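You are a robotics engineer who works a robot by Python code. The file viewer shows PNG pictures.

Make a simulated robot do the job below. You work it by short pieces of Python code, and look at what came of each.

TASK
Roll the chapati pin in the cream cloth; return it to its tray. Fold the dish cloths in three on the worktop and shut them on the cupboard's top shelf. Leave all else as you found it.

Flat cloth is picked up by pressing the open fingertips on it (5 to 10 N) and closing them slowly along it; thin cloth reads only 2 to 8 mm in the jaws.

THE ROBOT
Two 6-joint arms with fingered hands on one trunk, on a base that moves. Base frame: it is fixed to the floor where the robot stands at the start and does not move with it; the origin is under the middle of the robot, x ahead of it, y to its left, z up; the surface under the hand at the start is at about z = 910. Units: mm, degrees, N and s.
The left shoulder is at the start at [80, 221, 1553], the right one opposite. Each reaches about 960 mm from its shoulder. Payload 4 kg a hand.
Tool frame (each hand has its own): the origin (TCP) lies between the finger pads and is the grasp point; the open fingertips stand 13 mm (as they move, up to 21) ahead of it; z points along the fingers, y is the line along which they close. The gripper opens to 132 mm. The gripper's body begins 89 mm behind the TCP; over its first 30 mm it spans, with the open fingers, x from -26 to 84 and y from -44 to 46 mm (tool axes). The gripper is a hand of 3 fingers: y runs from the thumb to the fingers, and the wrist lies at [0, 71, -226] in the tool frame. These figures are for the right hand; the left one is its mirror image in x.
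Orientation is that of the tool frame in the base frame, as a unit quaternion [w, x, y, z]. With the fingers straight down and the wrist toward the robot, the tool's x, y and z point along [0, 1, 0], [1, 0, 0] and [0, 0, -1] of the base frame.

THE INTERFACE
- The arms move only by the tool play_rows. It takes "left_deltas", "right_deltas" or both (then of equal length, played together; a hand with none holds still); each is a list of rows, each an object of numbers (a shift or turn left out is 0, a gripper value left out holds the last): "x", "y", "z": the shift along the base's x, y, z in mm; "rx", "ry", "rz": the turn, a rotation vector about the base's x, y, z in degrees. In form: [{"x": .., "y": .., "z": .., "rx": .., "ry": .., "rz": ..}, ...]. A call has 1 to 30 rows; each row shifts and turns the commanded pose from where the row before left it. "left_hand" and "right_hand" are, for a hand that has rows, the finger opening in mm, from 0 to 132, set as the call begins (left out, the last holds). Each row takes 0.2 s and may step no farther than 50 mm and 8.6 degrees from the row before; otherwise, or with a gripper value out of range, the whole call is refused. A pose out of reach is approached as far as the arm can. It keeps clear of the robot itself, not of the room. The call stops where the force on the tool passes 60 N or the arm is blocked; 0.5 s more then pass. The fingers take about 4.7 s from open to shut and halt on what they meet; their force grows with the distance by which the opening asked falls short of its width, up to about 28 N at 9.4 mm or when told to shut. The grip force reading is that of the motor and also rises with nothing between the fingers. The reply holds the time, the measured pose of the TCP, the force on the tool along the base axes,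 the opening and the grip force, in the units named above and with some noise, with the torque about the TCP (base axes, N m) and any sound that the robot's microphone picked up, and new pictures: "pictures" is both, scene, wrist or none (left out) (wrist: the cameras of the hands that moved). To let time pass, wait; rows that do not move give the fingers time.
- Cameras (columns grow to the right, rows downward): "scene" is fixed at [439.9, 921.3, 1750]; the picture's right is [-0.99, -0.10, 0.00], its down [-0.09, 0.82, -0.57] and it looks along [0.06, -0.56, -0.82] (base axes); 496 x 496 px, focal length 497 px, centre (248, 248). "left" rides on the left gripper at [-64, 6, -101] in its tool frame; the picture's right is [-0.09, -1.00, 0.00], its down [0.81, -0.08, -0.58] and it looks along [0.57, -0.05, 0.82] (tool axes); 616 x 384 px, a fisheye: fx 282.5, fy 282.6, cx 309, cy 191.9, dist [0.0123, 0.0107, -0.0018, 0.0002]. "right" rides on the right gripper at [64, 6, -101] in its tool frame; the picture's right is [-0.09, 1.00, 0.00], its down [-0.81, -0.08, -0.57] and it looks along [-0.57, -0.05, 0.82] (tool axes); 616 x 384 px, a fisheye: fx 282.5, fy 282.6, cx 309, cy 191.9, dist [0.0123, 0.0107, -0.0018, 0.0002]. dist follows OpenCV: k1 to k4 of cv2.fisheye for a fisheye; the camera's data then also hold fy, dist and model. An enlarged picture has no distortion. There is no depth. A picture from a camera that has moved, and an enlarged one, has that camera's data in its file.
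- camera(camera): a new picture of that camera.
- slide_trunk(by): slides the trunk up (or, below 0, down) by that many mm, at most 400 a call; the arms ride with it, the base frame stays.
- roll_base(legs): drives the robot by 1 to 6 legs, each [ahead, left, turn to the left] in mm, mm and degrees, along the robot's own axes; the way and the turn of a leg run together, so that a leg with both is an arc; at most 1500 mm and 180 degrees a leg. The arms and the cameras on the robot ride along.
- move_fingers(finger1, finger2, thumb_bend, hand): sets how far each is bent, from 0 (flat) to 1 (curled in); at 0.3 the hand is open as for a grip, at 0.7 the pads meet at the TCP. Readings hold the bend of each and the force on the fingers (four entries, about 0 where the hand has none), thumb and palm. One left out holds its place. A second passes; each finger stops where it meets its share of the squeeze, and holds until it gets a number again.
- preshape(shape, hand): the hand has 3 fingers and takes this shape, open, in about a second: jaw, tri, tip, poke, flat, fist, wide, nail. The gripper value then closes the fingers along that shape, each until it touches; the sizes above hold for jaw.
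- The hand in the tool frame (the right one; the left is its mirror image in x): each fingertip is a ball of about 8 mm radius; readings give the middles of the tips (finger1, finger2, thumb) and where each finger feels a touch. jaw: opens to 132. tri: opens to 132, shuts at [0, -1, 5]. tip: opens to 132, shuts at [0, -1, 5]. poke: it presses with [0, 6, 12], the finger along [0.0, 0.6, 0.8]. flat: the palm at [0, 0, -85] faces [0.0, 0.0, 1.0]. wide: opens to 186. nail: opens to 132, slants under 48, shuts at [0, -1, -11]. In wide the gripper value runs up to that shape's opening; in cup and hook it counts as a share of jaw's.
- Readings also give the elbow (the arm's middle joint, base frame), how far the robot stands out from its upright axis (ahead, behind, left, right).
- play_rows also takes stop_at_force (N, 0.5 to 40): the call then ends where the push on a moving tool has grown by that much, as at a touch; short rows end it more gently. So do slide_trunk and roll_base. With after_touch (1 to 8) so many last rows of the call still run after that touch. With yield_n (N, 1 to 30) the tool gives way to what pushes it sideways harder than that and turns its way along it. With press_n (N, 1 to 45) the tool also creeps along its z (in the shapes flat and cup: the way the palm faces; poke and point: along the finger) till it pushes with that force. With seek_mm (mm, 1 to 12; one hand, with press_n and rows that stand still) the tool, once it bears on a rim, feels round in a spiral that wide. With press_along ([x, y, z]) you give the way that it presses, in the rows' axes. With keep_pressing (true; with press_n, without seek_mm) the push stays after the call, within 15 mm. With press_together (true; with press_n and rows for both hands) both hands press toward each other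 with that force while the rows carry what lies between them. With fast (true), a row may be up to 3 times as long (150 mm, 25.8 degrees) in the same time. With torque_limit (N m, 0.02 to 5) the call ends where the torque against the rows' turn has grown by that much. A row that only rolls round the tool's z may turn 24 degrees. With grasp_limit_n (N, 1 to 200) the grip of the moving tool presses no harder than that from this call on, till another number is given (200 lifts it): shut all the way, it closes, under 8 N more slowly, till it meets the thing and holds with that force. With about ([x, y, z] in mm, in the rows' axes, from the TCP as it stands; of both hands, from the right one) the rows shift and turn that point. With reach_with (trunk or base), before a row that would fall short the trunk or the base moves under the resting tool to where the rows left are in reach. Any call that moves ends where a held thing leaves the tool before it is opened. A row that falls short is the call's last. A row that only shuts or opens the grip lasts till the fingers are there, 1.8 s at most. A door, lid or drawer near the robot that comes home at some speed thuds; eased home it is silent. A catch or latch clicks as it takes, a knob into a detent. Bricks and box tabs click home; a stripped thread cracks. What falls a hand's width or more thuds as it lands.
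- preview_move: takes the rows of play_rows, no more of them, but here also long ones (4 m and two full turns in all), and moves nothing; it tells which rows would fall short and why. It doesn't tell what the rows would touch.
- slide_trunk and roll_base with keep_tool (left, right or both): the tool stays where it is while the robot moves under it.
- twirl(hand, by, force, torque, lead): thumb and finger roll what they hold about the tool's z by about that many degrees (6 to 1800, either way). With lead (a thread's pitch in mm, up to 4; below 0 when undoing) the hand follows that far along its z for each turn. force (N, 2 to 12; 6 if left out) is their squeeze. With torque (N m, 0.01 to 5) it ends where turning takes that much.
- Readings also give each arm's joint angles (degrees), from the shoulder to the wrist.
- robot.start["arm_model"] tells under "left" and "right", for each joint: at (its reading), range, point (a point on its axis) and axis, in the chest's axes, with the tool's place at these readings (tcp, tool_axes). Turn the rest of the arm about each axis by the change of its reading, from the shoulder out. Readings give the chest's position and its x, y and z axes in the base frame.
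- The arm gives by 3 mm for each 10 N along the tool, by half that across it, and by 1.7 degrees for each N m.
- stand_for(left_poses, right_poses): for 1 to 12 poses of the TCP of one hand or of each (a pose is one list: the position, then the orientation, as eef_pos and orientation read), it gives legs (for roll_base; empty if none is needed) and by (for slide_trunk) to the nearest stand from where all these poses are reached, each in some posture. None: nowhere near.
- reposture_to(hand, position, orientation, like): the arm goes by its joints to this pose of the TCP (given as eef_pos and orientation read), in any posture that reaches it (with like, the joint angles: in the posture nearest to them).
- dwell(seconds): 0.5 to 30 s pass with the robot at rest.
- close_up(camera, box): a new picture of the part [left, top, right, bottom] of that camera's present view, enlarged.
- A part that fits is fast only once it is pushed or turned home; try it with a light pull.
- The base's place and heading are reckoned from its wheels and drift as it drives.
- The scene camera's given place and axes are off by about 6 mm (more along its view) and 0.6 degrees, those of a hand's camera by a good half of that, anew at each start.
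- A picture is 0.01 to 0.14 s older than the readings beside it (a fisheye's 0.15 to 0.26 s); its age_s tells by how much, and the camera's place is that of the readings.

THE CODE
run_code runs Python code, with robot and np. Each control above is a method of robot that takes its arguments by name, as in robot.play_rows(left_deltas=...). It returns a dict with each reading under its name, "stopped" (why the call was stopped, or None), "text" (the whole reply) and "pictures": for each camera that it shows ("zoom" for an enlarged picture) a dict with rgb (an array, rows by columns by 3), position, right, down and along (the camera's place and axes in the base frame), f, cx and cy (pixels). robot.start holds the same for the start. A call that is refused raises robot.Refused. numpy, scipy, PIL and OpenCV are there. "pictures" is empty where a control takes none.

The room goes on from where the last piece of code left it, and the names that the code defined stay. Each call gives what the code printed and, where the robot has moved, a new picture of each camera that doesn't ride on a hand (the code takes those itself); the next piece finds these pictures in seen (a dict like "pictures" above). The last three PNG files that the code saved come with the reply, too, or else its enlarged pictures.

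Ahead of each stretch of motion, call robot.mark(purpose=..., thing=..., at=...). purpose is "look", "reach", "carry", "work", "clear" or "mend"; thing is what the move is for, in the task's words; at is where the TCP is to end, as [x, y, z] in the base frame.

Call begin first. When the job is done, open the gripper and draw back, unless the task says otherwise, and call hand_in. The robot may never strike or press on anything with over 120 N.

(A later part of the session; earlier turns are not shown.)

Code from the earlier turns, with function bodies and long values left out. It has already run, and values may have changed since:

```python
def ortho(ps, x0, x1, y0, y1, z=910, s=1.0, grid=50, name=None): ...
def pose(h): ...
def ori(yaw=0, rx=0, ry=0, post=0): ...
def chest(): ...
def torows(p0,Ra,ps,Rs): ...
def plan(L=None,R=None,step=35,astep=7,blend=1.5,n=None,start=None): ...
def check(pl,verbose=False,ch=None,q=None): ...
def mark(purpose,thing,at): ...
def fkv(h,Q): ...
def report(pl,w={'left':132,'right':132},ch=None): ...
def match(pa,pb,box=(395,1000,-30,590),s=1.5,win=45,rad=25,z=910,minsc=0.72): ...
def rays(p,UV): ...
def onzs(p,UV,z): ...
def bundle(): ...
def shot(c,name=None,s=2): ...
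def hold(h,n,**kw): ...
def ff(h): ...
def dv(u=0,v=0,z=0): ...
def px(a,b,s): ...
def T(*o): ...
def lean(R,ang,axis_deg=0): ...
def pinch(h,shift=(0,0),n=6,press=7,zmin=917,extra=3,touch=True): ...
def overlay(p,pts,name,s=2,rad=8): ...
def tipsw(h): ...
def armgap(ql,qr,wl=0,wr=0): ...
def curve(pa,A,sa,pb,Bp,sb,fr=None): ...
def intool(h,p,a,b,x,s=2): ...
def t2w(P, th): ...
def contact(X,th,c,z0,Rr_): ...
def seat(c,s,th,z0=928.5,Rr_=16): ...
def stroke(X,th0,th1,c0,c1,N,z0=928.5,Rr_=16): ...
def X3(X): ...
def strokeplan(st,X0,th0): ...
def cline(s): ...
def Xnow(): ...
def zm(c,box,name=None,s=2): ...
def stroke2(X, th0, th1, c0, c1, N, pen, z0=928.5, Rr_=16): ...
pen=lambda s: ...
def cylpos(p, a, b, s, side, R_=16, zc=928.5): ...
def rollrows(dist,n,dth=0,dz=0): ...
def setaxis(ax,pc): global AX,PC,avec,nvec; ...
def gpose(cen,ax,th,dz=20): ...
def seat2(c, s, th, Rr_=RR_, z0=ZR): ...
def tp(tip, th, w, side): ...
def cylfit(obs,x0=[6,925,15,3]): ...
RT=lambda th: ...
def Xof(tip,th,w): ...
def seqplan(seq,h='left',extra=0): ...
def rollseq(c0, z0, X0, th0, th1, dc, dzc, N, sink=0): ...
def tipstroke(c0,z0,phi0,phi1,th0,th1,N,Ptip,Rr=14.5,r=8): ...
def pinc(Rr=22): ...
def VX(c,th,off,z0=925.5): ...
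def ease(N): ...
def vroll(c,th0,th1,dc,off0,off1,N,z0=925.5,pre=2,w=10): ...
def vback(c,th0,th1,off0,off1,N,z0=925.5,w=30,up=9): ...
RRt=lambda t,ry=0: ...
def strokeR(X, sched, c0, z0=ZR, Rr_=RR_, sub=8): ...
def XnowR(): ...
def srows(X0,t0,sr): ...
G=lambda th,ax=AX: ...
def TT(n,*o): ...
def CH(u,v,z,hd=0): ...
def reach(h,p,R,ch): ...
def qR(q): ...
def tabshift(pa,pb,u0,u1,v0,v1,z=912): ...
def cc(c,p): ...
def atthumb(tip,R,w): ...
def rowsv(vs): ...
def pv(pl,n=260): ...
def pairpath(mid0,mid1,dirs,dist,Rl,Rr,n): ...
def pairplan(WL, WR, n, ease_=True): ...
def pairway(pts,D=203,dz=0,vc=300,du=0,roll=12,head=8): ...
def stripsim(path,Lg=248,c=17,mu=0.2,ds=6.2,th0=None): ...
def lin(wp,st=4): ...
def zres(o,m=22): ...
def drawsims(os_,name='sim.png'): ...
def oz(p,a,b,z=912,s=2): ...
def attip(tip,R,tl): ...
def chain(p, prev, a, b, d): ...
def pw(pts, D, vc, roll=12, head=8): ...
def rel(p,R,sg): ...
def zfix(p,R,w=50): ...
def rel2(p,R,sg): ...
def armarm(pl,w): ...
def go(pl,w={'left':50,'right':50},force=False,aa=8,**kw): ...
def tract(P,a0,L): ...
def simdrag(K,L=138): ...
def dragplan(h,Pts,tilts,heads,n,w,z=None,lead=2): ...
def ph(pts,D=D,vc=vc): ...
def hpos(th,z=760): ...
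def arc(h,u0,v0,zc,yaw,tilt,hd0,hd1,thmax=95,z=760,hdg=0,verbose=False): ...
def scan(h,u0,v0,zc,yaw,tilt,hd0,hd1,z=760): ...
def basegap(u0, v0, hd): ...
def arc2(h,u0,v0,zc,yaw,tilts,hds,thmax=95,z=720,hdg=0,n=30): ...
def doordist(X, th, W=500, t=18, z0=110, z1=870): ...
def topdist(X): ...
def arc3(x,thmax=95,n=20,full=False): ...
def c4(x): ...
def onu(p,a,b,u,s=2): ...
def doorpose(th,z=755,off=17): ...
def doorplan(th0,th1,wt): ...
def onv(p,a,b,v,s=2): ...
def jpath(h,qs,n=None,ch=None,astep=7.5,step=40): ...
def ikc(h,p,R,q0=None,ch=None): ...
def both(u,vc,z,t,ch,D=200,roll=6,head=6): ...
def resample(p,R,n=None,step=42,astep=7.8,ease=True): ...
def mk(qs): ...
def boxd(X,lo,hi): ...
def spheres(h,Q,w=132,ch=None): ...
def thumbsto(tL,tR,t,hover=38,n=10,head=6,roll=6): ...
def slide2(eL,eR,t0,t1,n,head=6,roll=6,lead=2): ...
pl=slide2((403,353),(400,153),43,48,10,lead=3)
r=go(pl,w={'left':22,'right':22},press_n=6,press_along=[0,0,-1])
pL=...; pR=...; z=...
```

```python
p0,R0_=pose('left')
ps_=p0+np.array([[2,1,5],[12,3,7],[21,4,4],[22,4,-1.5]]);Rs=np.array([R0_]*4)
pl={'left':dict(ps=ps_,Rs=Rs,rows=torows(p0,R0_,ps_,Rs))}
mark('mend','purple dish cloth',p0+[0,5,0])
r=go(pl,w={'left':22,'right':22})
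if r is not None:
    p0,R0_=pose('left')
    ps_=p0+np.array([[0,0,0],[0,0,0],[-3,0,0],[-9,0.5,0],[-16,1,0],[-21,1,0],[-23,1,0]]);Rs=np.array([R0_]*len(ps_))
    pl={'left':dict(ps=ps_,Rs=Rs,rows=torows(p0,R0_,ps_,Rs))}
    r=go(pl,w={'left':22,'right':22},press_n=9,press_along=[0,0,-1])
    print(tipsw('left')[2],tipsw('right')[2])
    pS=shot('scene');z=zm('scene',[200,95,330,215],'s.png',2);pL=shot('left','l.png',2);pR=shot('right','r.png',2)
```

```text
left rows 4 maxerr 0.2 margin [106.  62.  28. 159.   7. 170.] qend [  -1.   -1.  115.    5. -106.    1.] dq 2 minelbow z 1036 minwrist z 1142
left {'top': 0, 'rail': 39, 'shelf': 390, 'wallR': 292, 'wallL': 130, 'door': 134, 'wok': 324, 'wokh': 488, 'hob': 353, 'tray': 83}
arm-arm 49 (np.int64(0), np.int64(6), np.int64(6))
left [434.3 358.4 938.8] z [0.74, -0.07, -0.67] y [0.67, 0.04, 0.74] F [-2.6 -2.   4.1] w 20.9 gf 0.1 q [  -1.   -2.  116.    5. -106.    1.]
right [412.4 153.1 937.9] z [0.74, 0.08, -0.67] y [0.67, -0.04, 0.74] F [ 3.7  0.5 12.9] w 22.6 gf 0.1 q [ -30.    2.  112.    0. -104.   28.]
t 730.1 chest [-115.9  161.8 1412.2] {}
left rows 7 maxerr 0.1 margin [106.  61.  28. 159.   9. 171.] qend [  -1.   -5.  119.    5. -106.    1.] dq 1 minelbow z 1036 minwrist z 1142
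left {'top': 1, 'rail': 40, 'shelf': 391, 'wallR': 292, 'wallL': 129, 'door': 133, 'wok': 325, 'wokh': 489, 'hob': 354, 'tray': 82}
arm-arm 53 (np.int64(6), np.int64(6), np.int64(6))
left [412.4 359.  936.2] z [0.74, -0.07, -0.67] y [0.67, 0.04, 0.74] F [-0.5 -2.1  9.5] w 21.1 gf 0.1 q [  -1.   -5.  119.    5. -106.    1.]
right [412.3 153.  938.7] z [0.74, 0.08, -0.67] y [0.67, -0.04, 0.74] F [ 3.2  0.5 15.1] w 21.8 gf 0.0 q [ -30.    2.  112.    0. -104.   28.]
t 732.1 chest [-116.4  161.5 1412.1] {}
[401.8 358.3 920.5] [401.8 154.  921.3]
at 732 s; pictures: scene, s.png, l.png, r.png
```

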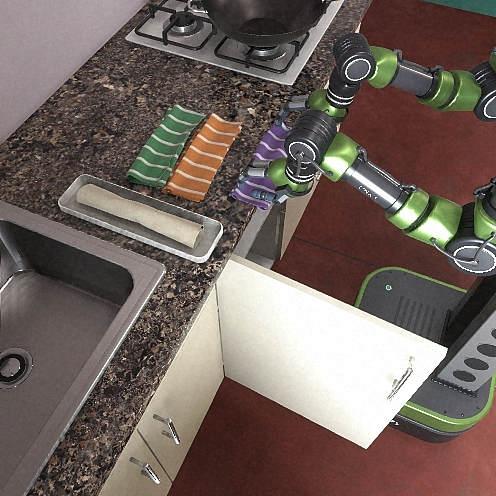

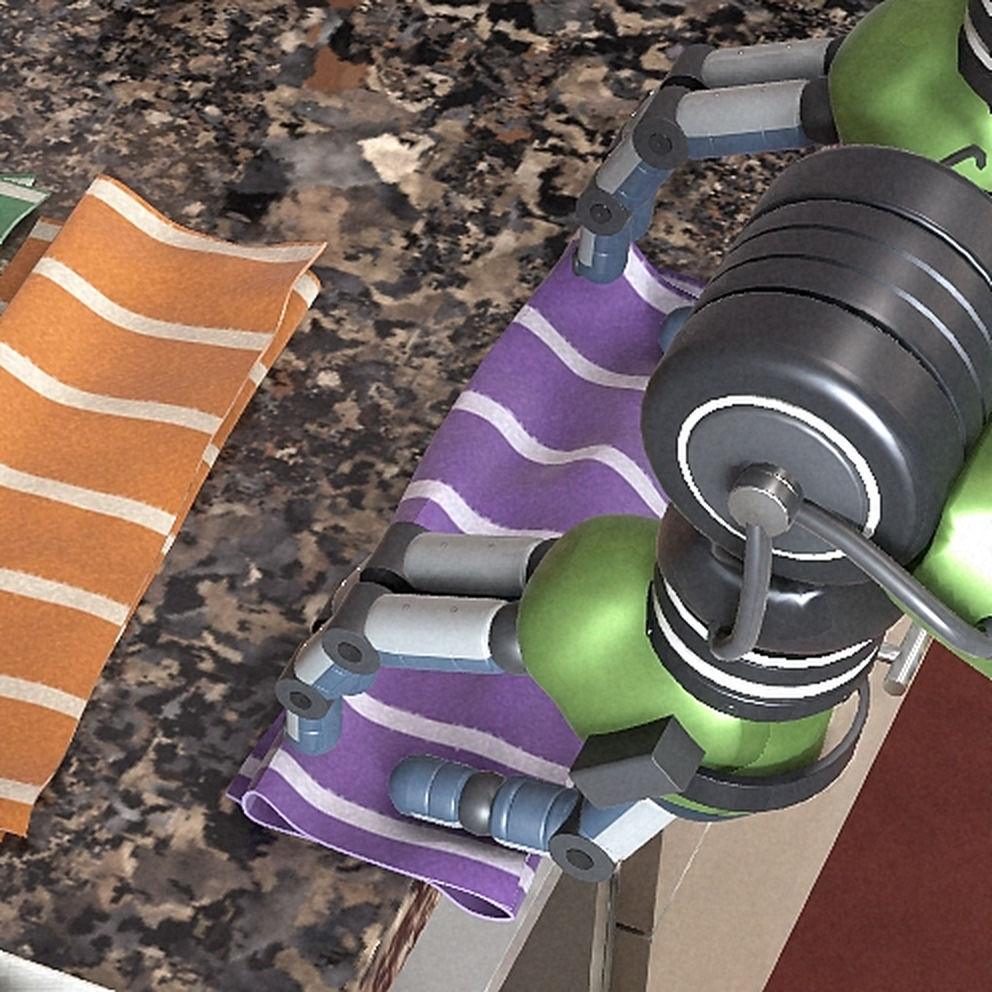

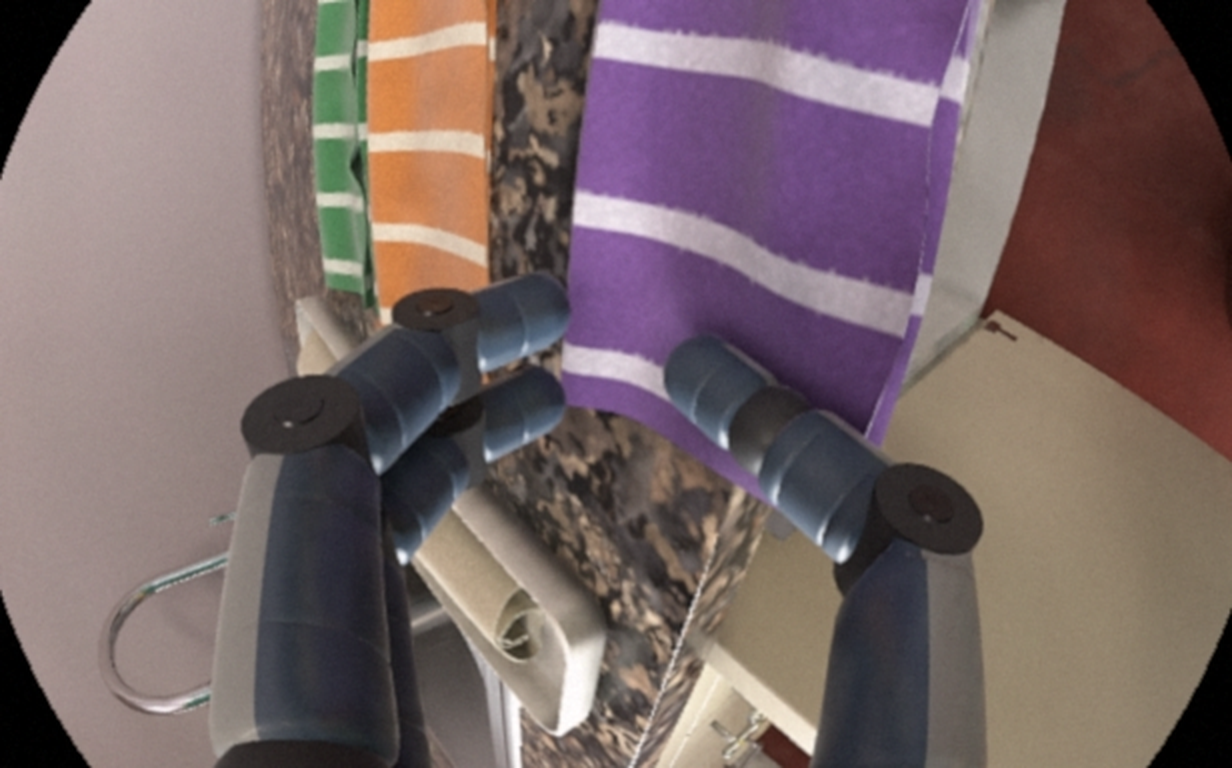

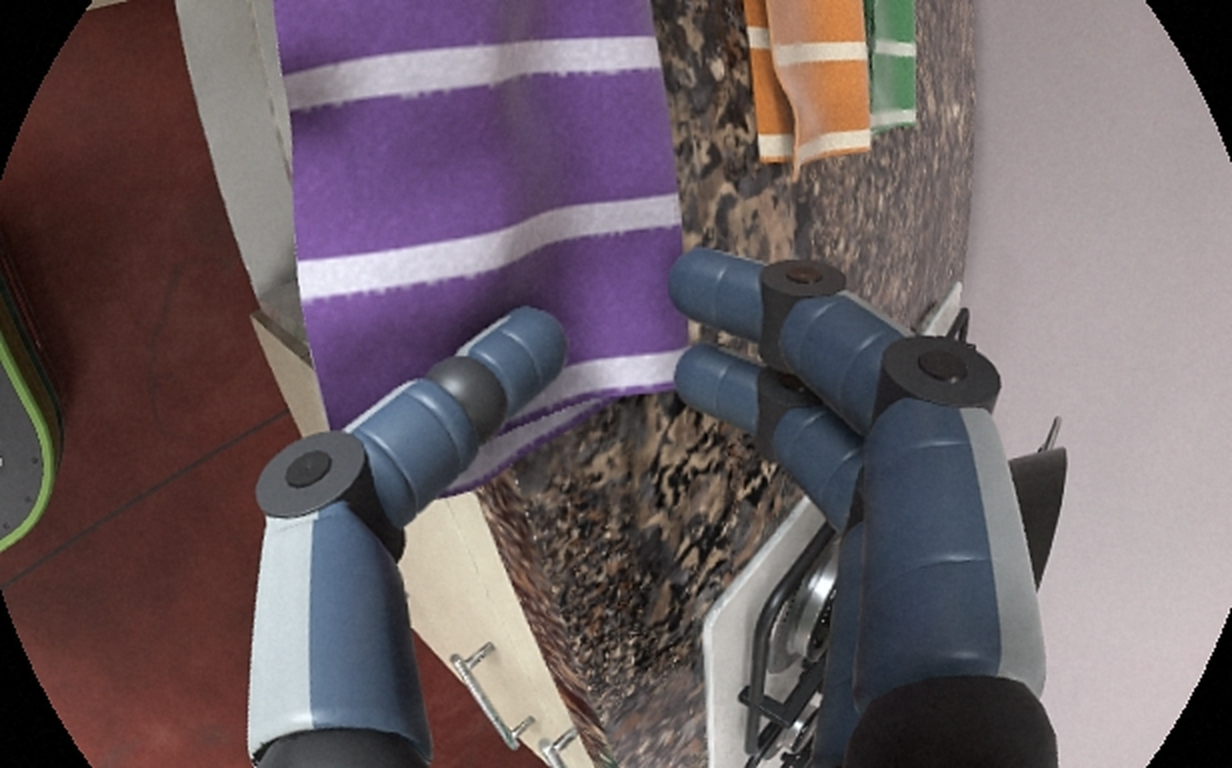

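```python
print('L corner',np.round(onv(z,513,917,382)),np.round(onv(z,513,917,376)),'edge',oz(pL,880,440,912),oz(pL,935,200,912))
def togr(h,v,ug=345,zg=911):
    sg=1 if h=='left' else -1;p0,R0_=pose(h);Rg=ori(sg*2,0,-78,-sg*4)
    return [(p0+[-2,0,11],ori(sg*6,0,-50,-sg*6),9),(np.array([376,v,958.]),ori(sg*4,0,-60,-sg*5),22),(np.array([ug-3,v,940.]),ori(sg*3,0,-72,-sg*4),22),(np.array([ug,v,zg]),Rg,16)]
pl=plan(L=togr('left',355),astep=6,blend=1.2)
print(np.round([p+R@[0,-30,4] for p,R in zip(pl['left']['ps'],pl['left']['Rs'])]).tolist())
mark('reach','purple dish cloth',(377,355,912))
ok=check(pl);report(pl,{'left':42,'right':22});print(pv(pl))
```

```text
L corner [365. 382. 909.] [367. 376. 902.] edge [362. 354. 912.] [368. 308. 912.]
[[395.0, 358.0, 915.0], [390.0, 357.0, 922.0], [374.0, 355.0, 927.0], [358.0, 354.0, 925.0], [344.0, 354.0, 916.0], [338.0, 354.0, 903.0], [341.0, 354.0, 888.0], [343.0, 354.0, 881.0]]
left rows 8 maxerr 0.0 margin [104.  35.  18. 159.   9. 171.] qend [ -3. -31. 120.   3. -51.  -1.] dq 13 minelbow z 1036 minwrist z 1027
left {'top': -5, 'rail': 56, 'shelf': 369, 'wallR': 299, 'wallL': 134, 'door': 106, 'wok': 337, 'wokh': 494, 'hob': 364, 'tray': 83}
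arm-arm 53 (np.int64(0), np.int64(6), np.int64(6))
True
at 732 s; pictures: scene
```

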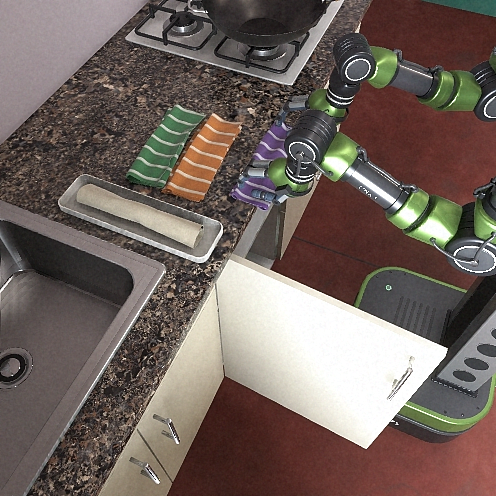

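```python
def togr(h,v,ug=345,zg=911):
    sg=1 if h=='left' else -1;p0,R0_=pose(h);Rg=ori(sg*2,0,-78,-sg*4)
    return [(p0+[-1,0,20],ori(sg*6,0,-50,-sg*6),12),(np.array([380,v,972.]),ori(sg*4,0,-60,-sg*5),22),(np.array([ug-3,v,952.]),ori(sg*3,0,-72,-sg*4),22),(np.array([ug,v,zg]),Rg,18)]
pl=plan(L=togr('left',355),astep=6,blend=1.2)
print(np.round([p+R@[0,-27,4] for p,R in zip(pl['left']['ps'],pl['left']['Rs'])]).tolist())
mark('reach','purple dish cloth',(377,355,912))
r=go(pl,w={'left':36,'right':22},lh=36)
if r is not None:
    pS=shot('scene');z=zm('scene',[215,130,315,230],'s.png',2);pL=shot('left','l.png',2)
```

```text
[[397.0, 358.0, 918.0], [396.0, 358.0, 929.0], [386.0, 356.0, 938.0], [370.0, 354.0, 944.0], [354.0, 354.0, 936.0], [341.0, 354.0, 925.0], [340.0, 354.0, 908.0], [342.0, 354.0, 891.0], [343.0, 354.0, 884.0]]
left rows 9 maxerr 0.1 margin [104.  35.  17. 159.   9. 171.] qend [ -3. -31. 120.   3. -51.  -1.] dq 12 minelbow z 1036 minwrist z 1027
left {'top': -1, 'rail': 56, 'shelf': 372, 'wallR': 300, 'wallL': 133, 'door': 106, 'wok': 337, 'wokh': 494, 'hob': 364, 'tray': 83}
arm-arm 53 (np.int64(0), np.int64(6), np.int64(6))
left [344.6 355.  908.6] z [0.97, -0.07, -0.21] y [0.21, 0.01, 0.98] F [-2.5 -2.7  1.9] w 35.2 gf 0.1 q [ -4. -31. 120.   2. -51.   0.]
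right [411.4 152.8 938.8] z [0.74, 0.08, -0.67] y [0.67, -0.03, 0.74] F [ 2.9 -0.5 14.8] w 22.8 gf 0.1 q [ -30.    2.  112.    0. -105.   28.]
t 735.2 chest [-117.1  161.7 1412.1] {}
at 735 s; pictures: scene, s.png, l.png
```

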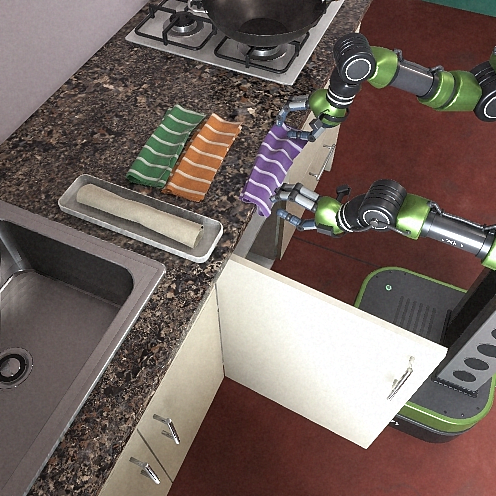

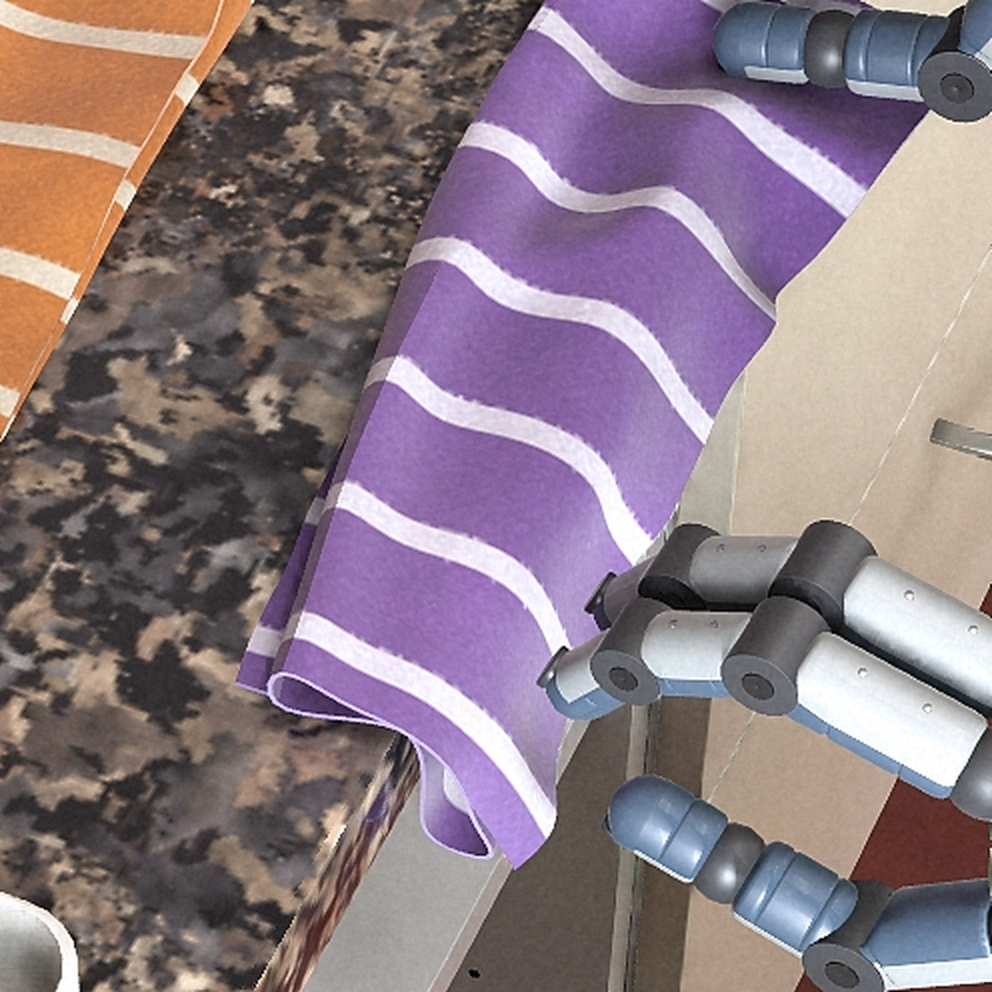

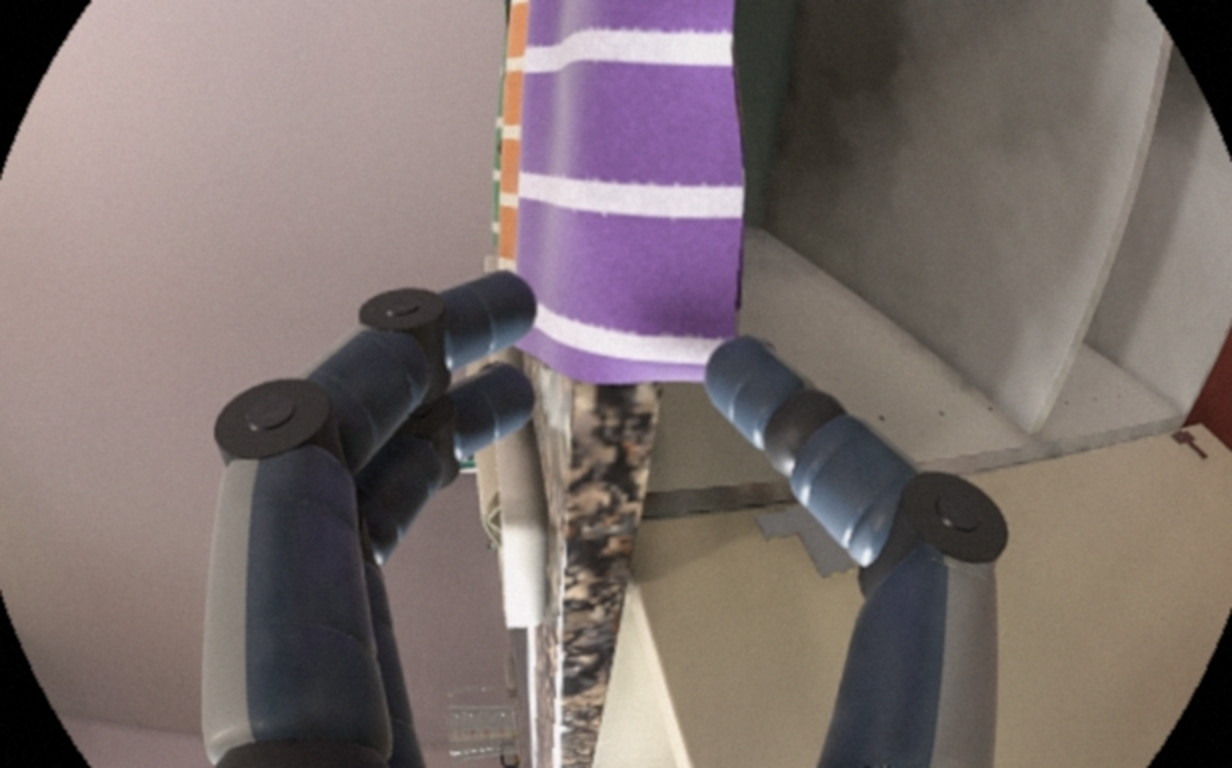

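```python
zl=zm('left',[240,60,400,220],'zl.png',2);z2=zm('scene',[232,180,292,230],'s.png',2);pR=shot('right','r.png',2)
for v_ in(376,382,388): print(v_,'hem',np.round(onv(z,515,868,v_)),'loop',np.round(onv(z,470,857,v_)),np.round(onv(z,424,822,v_)),'fold2',np.round(onv(z,271,690,v_)),'far hem',np.round(onv(z,238,685,v_)))
TT('S1 hem',(z,551,826,2),(pL,737,350,2))
TT('S2 hem',(z,572,660,2),(pL,744,200,2))
TT('S3 hem',(z,641,551,2),(pL,731,47,2))
```

```text
376 hem [366. 376. 876.] loop [377. 376. 874.] [389. 376. 881.] fold2 [426. 376. 908.] far hem [434. 376. 906.]
382 hem [364. 382. 884.] loop [375. 382. 883.] [386. 382. 889.] fold2 [423. 382. 916.] far hem [431. 382. 914.]
388 hem [362. 388. 892.] loop [373. 388. 891.] [384. 388. 897.] fold2 [421. 388. 924.] far hem [428. 388. 922.]
S1 hem [364.4 358.7 871. ] [0.9 0.9]
S2 hem [375.7 318.5 874.8] [4.3 4.3]
S3 hem [374.1 283.3 882.4] [0.7 0.7]
at 735 s; pictures: zl.png, s.png, r.png
```

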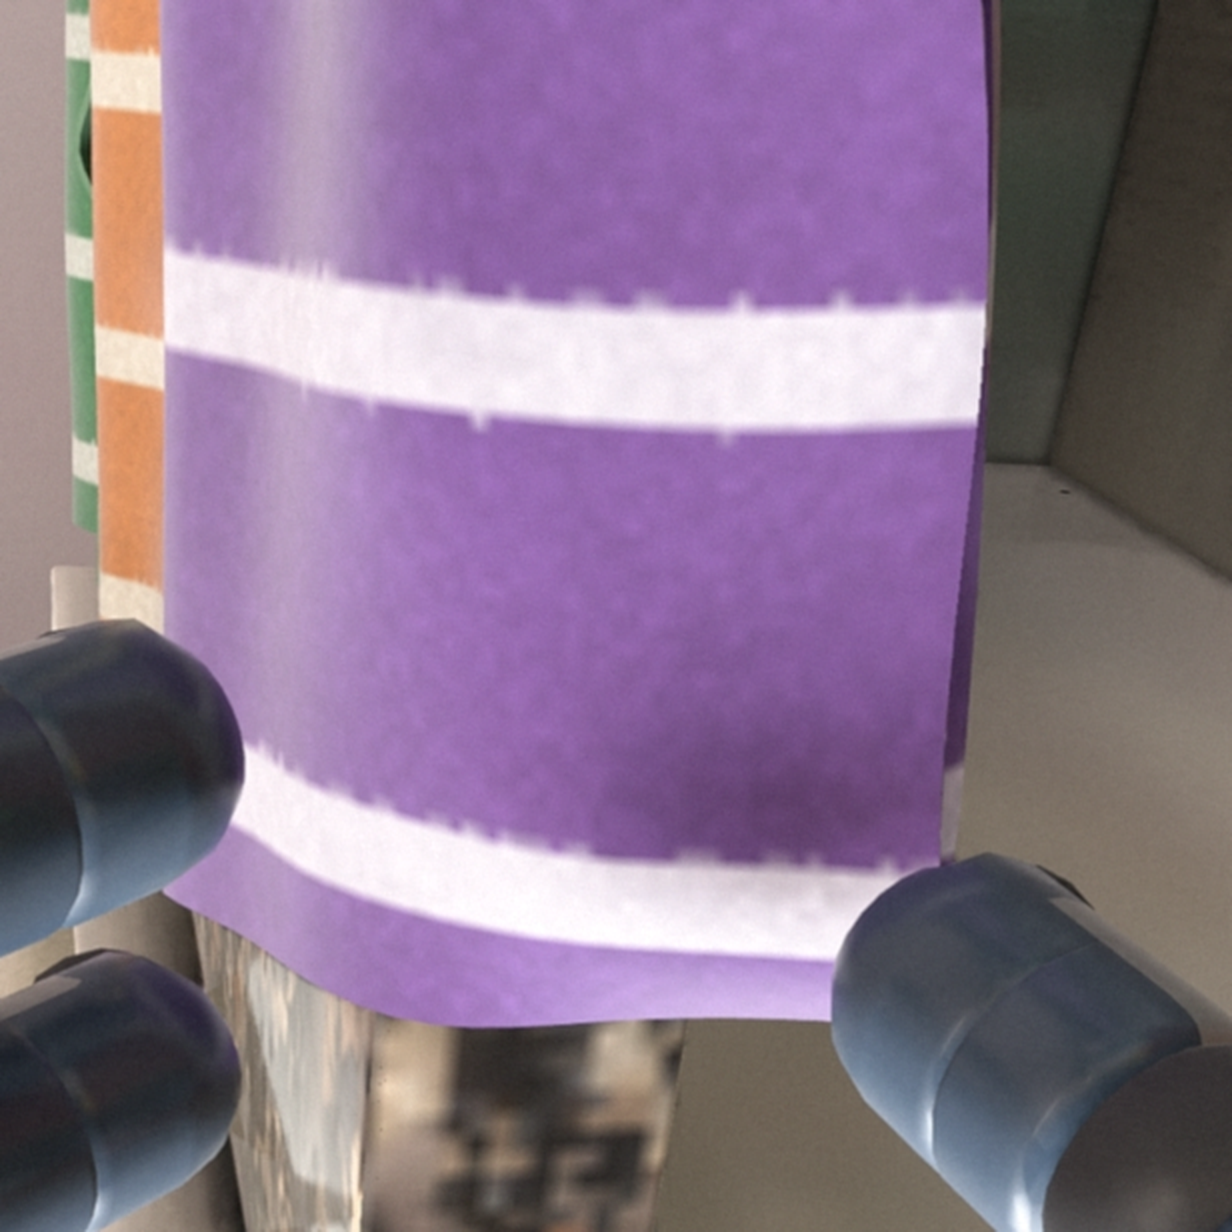

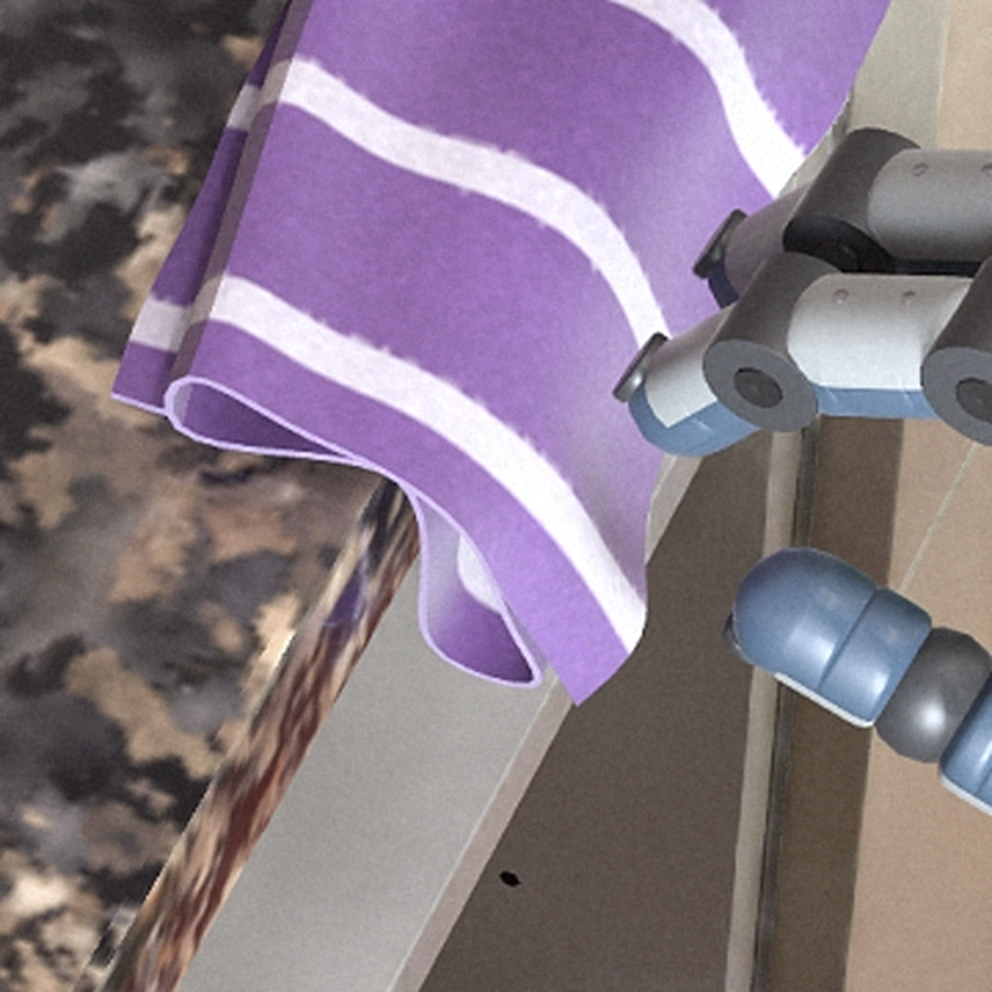

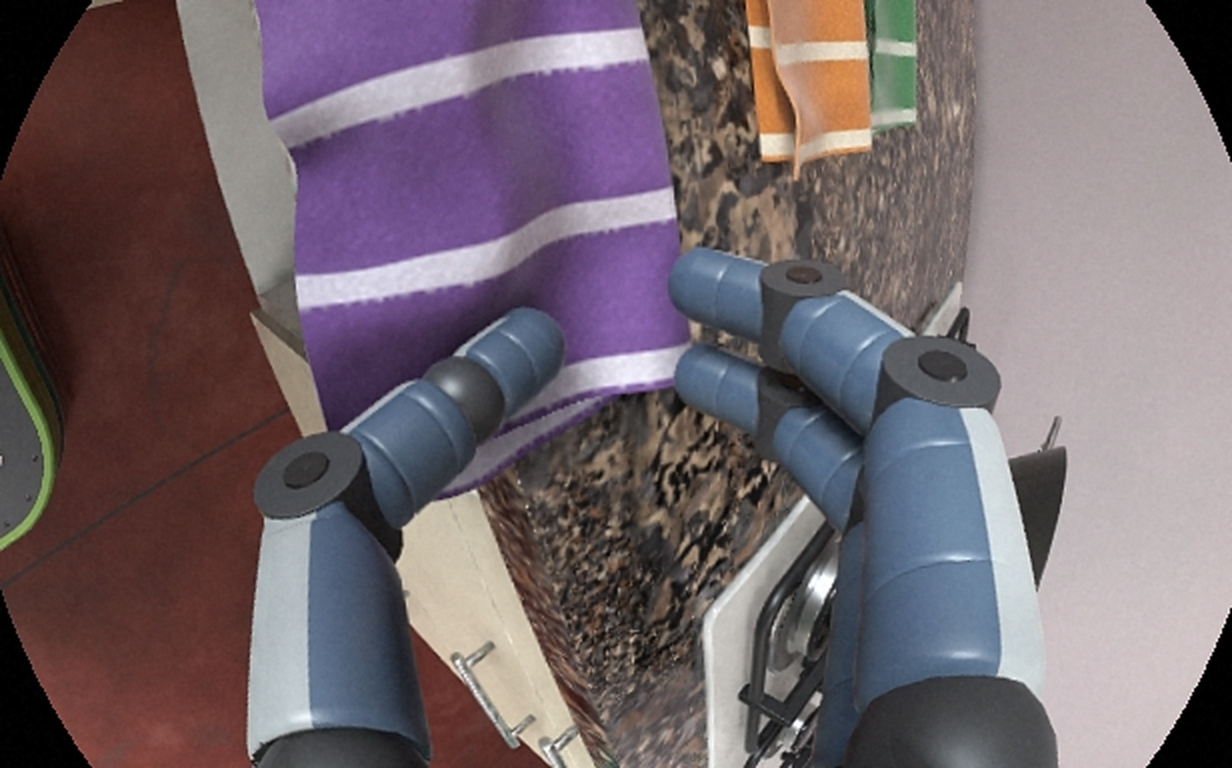

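```python
def atfing(tip,R,w): return np.array(tip,float)-R@np.array([0,w/2+8.2,5])
Rg=ori(0,0,-76,-4);W_=68
p0,R0_=pose('left')
pl=plan(L=[(atfing((358,355,938),Rg,W_),Rg,3.0),(atfing((392,355,938),Rg,W_),Rg,14),(atfing((403,355,930),Rg,W_),Rg,8),(atfing((404,355,922),Rg,W_),Rg,5)],blend=1)
print(np.round([np.r_[p+R@[0,42,5],p+R@[0,-43,4]] for p,R in zip(pl['left']['ps'],pl['left']['Rs'])]).tolist())
mark('mend','purple dish cloth',pl['left']['ps'][-1])
r=go(pl,w={'left':W_,'right':22},lh=W_)
if r is not None:
    print(np.round(tipsw('left'),1))
    pS=shot('scene');z=zm('scene',[215,130,315,230],'s.png',2);pL=shot('left','l.png',2)
```

```text
[[358.0, 355.0, 947.0, 339.0, 354.0, 864.0], [358.0, 355.0, 944.0, 338.0, 355.0, 862.0], [358.0, 355.0, 942.0, 337.0, 356.0, 859.0], [358.0, 355.0, 939.0, 337.0, 356.0, 856.0], [367.0, 355.0, 938.0, 346.0, 357.0, 856.0], [380.0, 355.0, 938.0, 359.0, 357.0, 856.0], [392.0, 355.0, 937.0, 370.0, 357.0, 855.0], [399.0, 355.0, 933.0, 377.0, 357.0, 851.0], [403.0, 355.0, 929.0, 381.0, 357.0, 846.0], [404.0, 355.0, 924.0, 382.0, 357.0, 842.0], [404.0, 355.0, 922.0, 382.0, 357.0, 840.0]]
left rows 11 maxerr 0.2 margin [103.  35.  28. 162.  61. 170.] qend [ -3. -23. 111.   1. -53.  -2.] dq 2 minelbow z 1052 minwrist z 1005
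left {'top': 0, 'rail': 52, 'shelf': 318, 'wallR': 285, 'wallL': 125, 'door': 94, 'wok': 361, 'wokh': 519, 'hob': 381, 'tray': 86}
arm-arm 99 (np.int64(6), np.int64(6), np.int64(6))
left [390.  356.  882.7] z [0.97, -0.07, -0.23] y [0.23, -0.01, 0.97] F [-2.7 -2.4  2.4] w 68.2 gf 0.2 q [ -3. -24. 112.   1. -52.  -1.]
right [411.3 152.8 938.6] z [0.74, 0.08, -0.67] y [0.67, -0.03, 0.74] F [ 1.9 -0.7 14.7] w 22.6 gf 0.1 q [ -30.    2.  112.    0. -105.   28.]
t 737.8 chest [-116.9  161.7 1412.1] {}
[[405.6 343.4 921.7]
 [406.7 367.4 921.4]
 [383.9 356.1 840. ]]
at 738 s; pictures: scene, s.png, l.png
```

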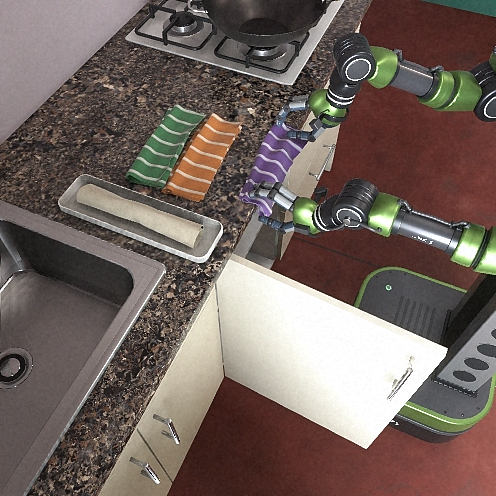

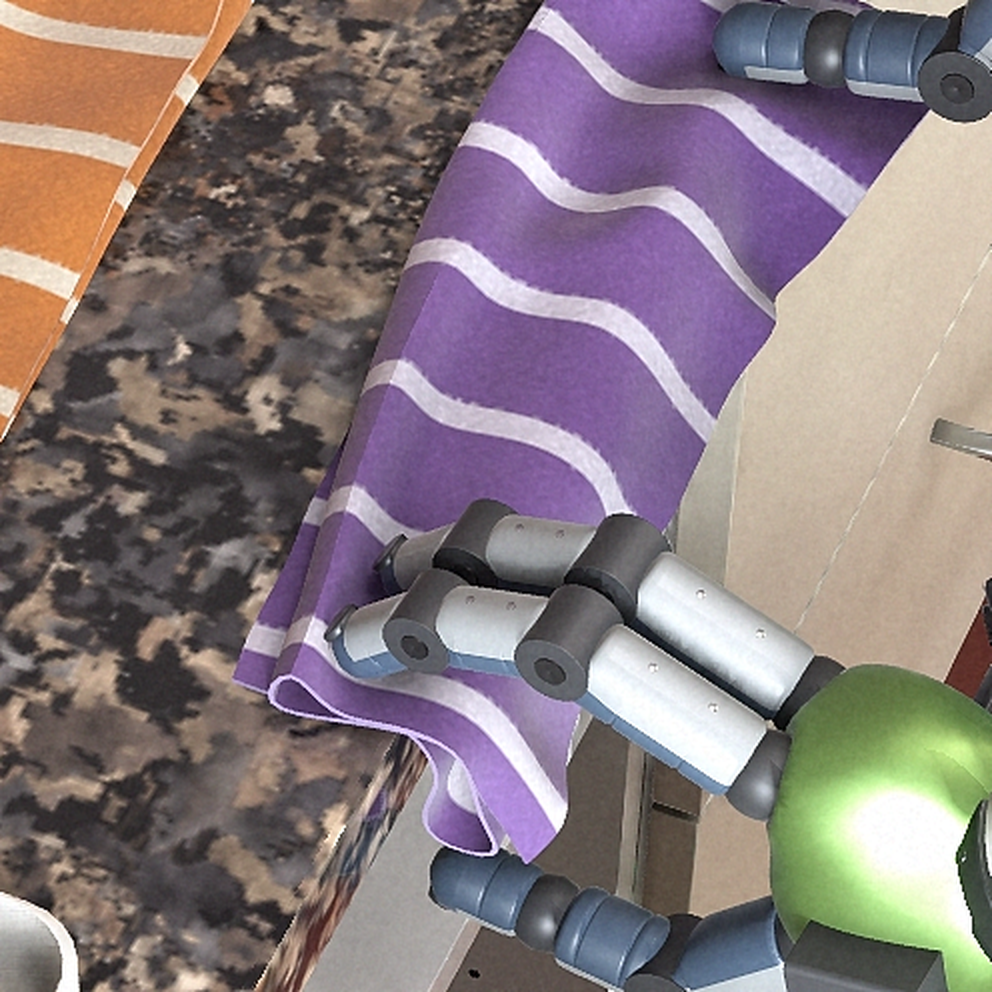

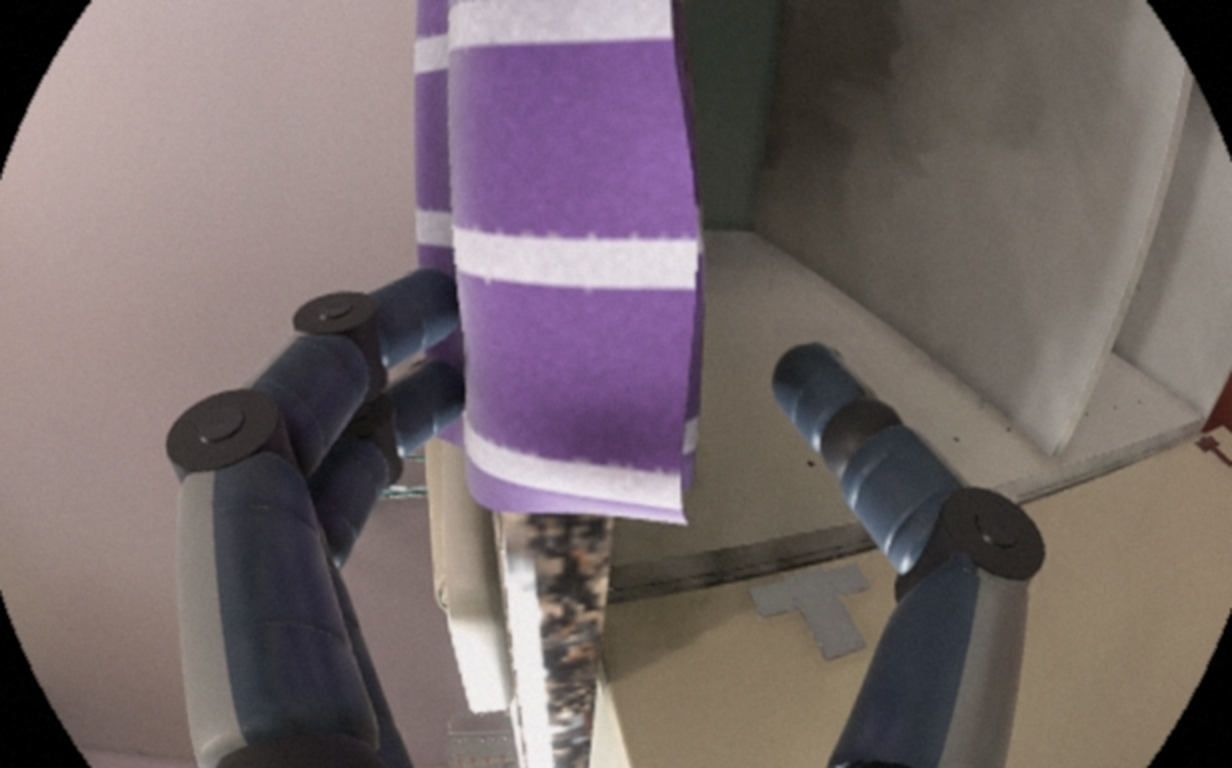

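```python
def rel(h,ds):
    p0,R0_=pose(h);ps_=p0+np.array(ds,float);Rs=np.array([R0_]*len(ps_))
    return {h:dict(ps=ps_,Rs=Rs,rows=torows(p0,R0_,ps_,Rs))}
f=np.array([0,0,0,.08,.25,.45,.65,.83,.95,1])
pl=rel('left',[(37*x,1*x,-min(1.8,0.9*(i+1))) for i,x in enumerate(f)])
pl.update(rel('right',[(10*x,0,min(1.0,0.5*(i+1))) for i,x in enumerate(f)]))
mark('mend','purple dish cloth',pl['left']['ps'][-1])
r=go(pl,w={'left':W_,'right':22},press_n=8,press_along=[0,0,-1])
if r is not None:
    print(np.round(tipsw('left'),1),np.round(tipsw('right')[2],1));ff('left')
    pS=shot('scene');z=zm('scene',[205,110,325,230],'s.png',2);pL=shot('left','l.png',2);pR=shot('right','r.png',2)
```

```text
left rows 10 maxerr 0.1 margin [104.  43.  36. 162.  62. 169.] qend [ -2. -17. 107.   2. -53.  -3.] dq 1 minelbow z 1043 minwrist z 1003
right rows 10 maxerr 0.0 margin [ 77.  69.  36. 164.  10. 143.] qend [ -29.    4.  109.    0. -105.   28.] dq 0 minelbow z 1040 minwrist z 1142
left {'top': 0, 'rail': 25, 'shelf': 309, 'wallR': 270, 'wallL': 120, 'door': 90, 'wok': 349, 'wokh': 512, 'hob': 364, 'tray': 84}
right {'top': 1, 'rail': 48, 'shelf': 393, 'wallR': 122, 'wallL': 306, 'door': 301, 'wok': 162, 'wokh': 284, 'hob': 185, 'tray': 254}
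arm-arm 100 (np.int64(9), np.int64(6), np.int64(6))
left [425.6 356.3 878.7] z [0.97, -0.07, -0.23] y [0.23, -0.02, 0.97] F [-4.5 -2.9  9.8] w 69.0 gf 0.1 q [ -3. -18. 107.   1. -52.  -2.]
right [417.9 152.3 940.5] z [0.73, 0.08, -0.67] y [0.68, -0.03, 0.73] F [-1.5 -1.2  5.5] w 23.8 gf 0.1 q [ -29.    3.  111.    1. -105.   28.]
t 740.6 chest [-118.2  161.2 1412. ] {}
[[439.7 343.5 918.8]
 [441.8 366.9 920.5]
 [419.7 356.5 836. ]] [406.5 154.1 921.8]
left ff [0.1, 0.1, 0.1, 0.1, 0.1, 0.1] tips [[-11.7, 42.5, 5.2], [11.8, 44.2, 5.2], [-0.2, -42.9, 4.1]] bend [0.49, 0.48, 0.49]
at 741 s; pictures: scene, s.png, l.png, r.png
```

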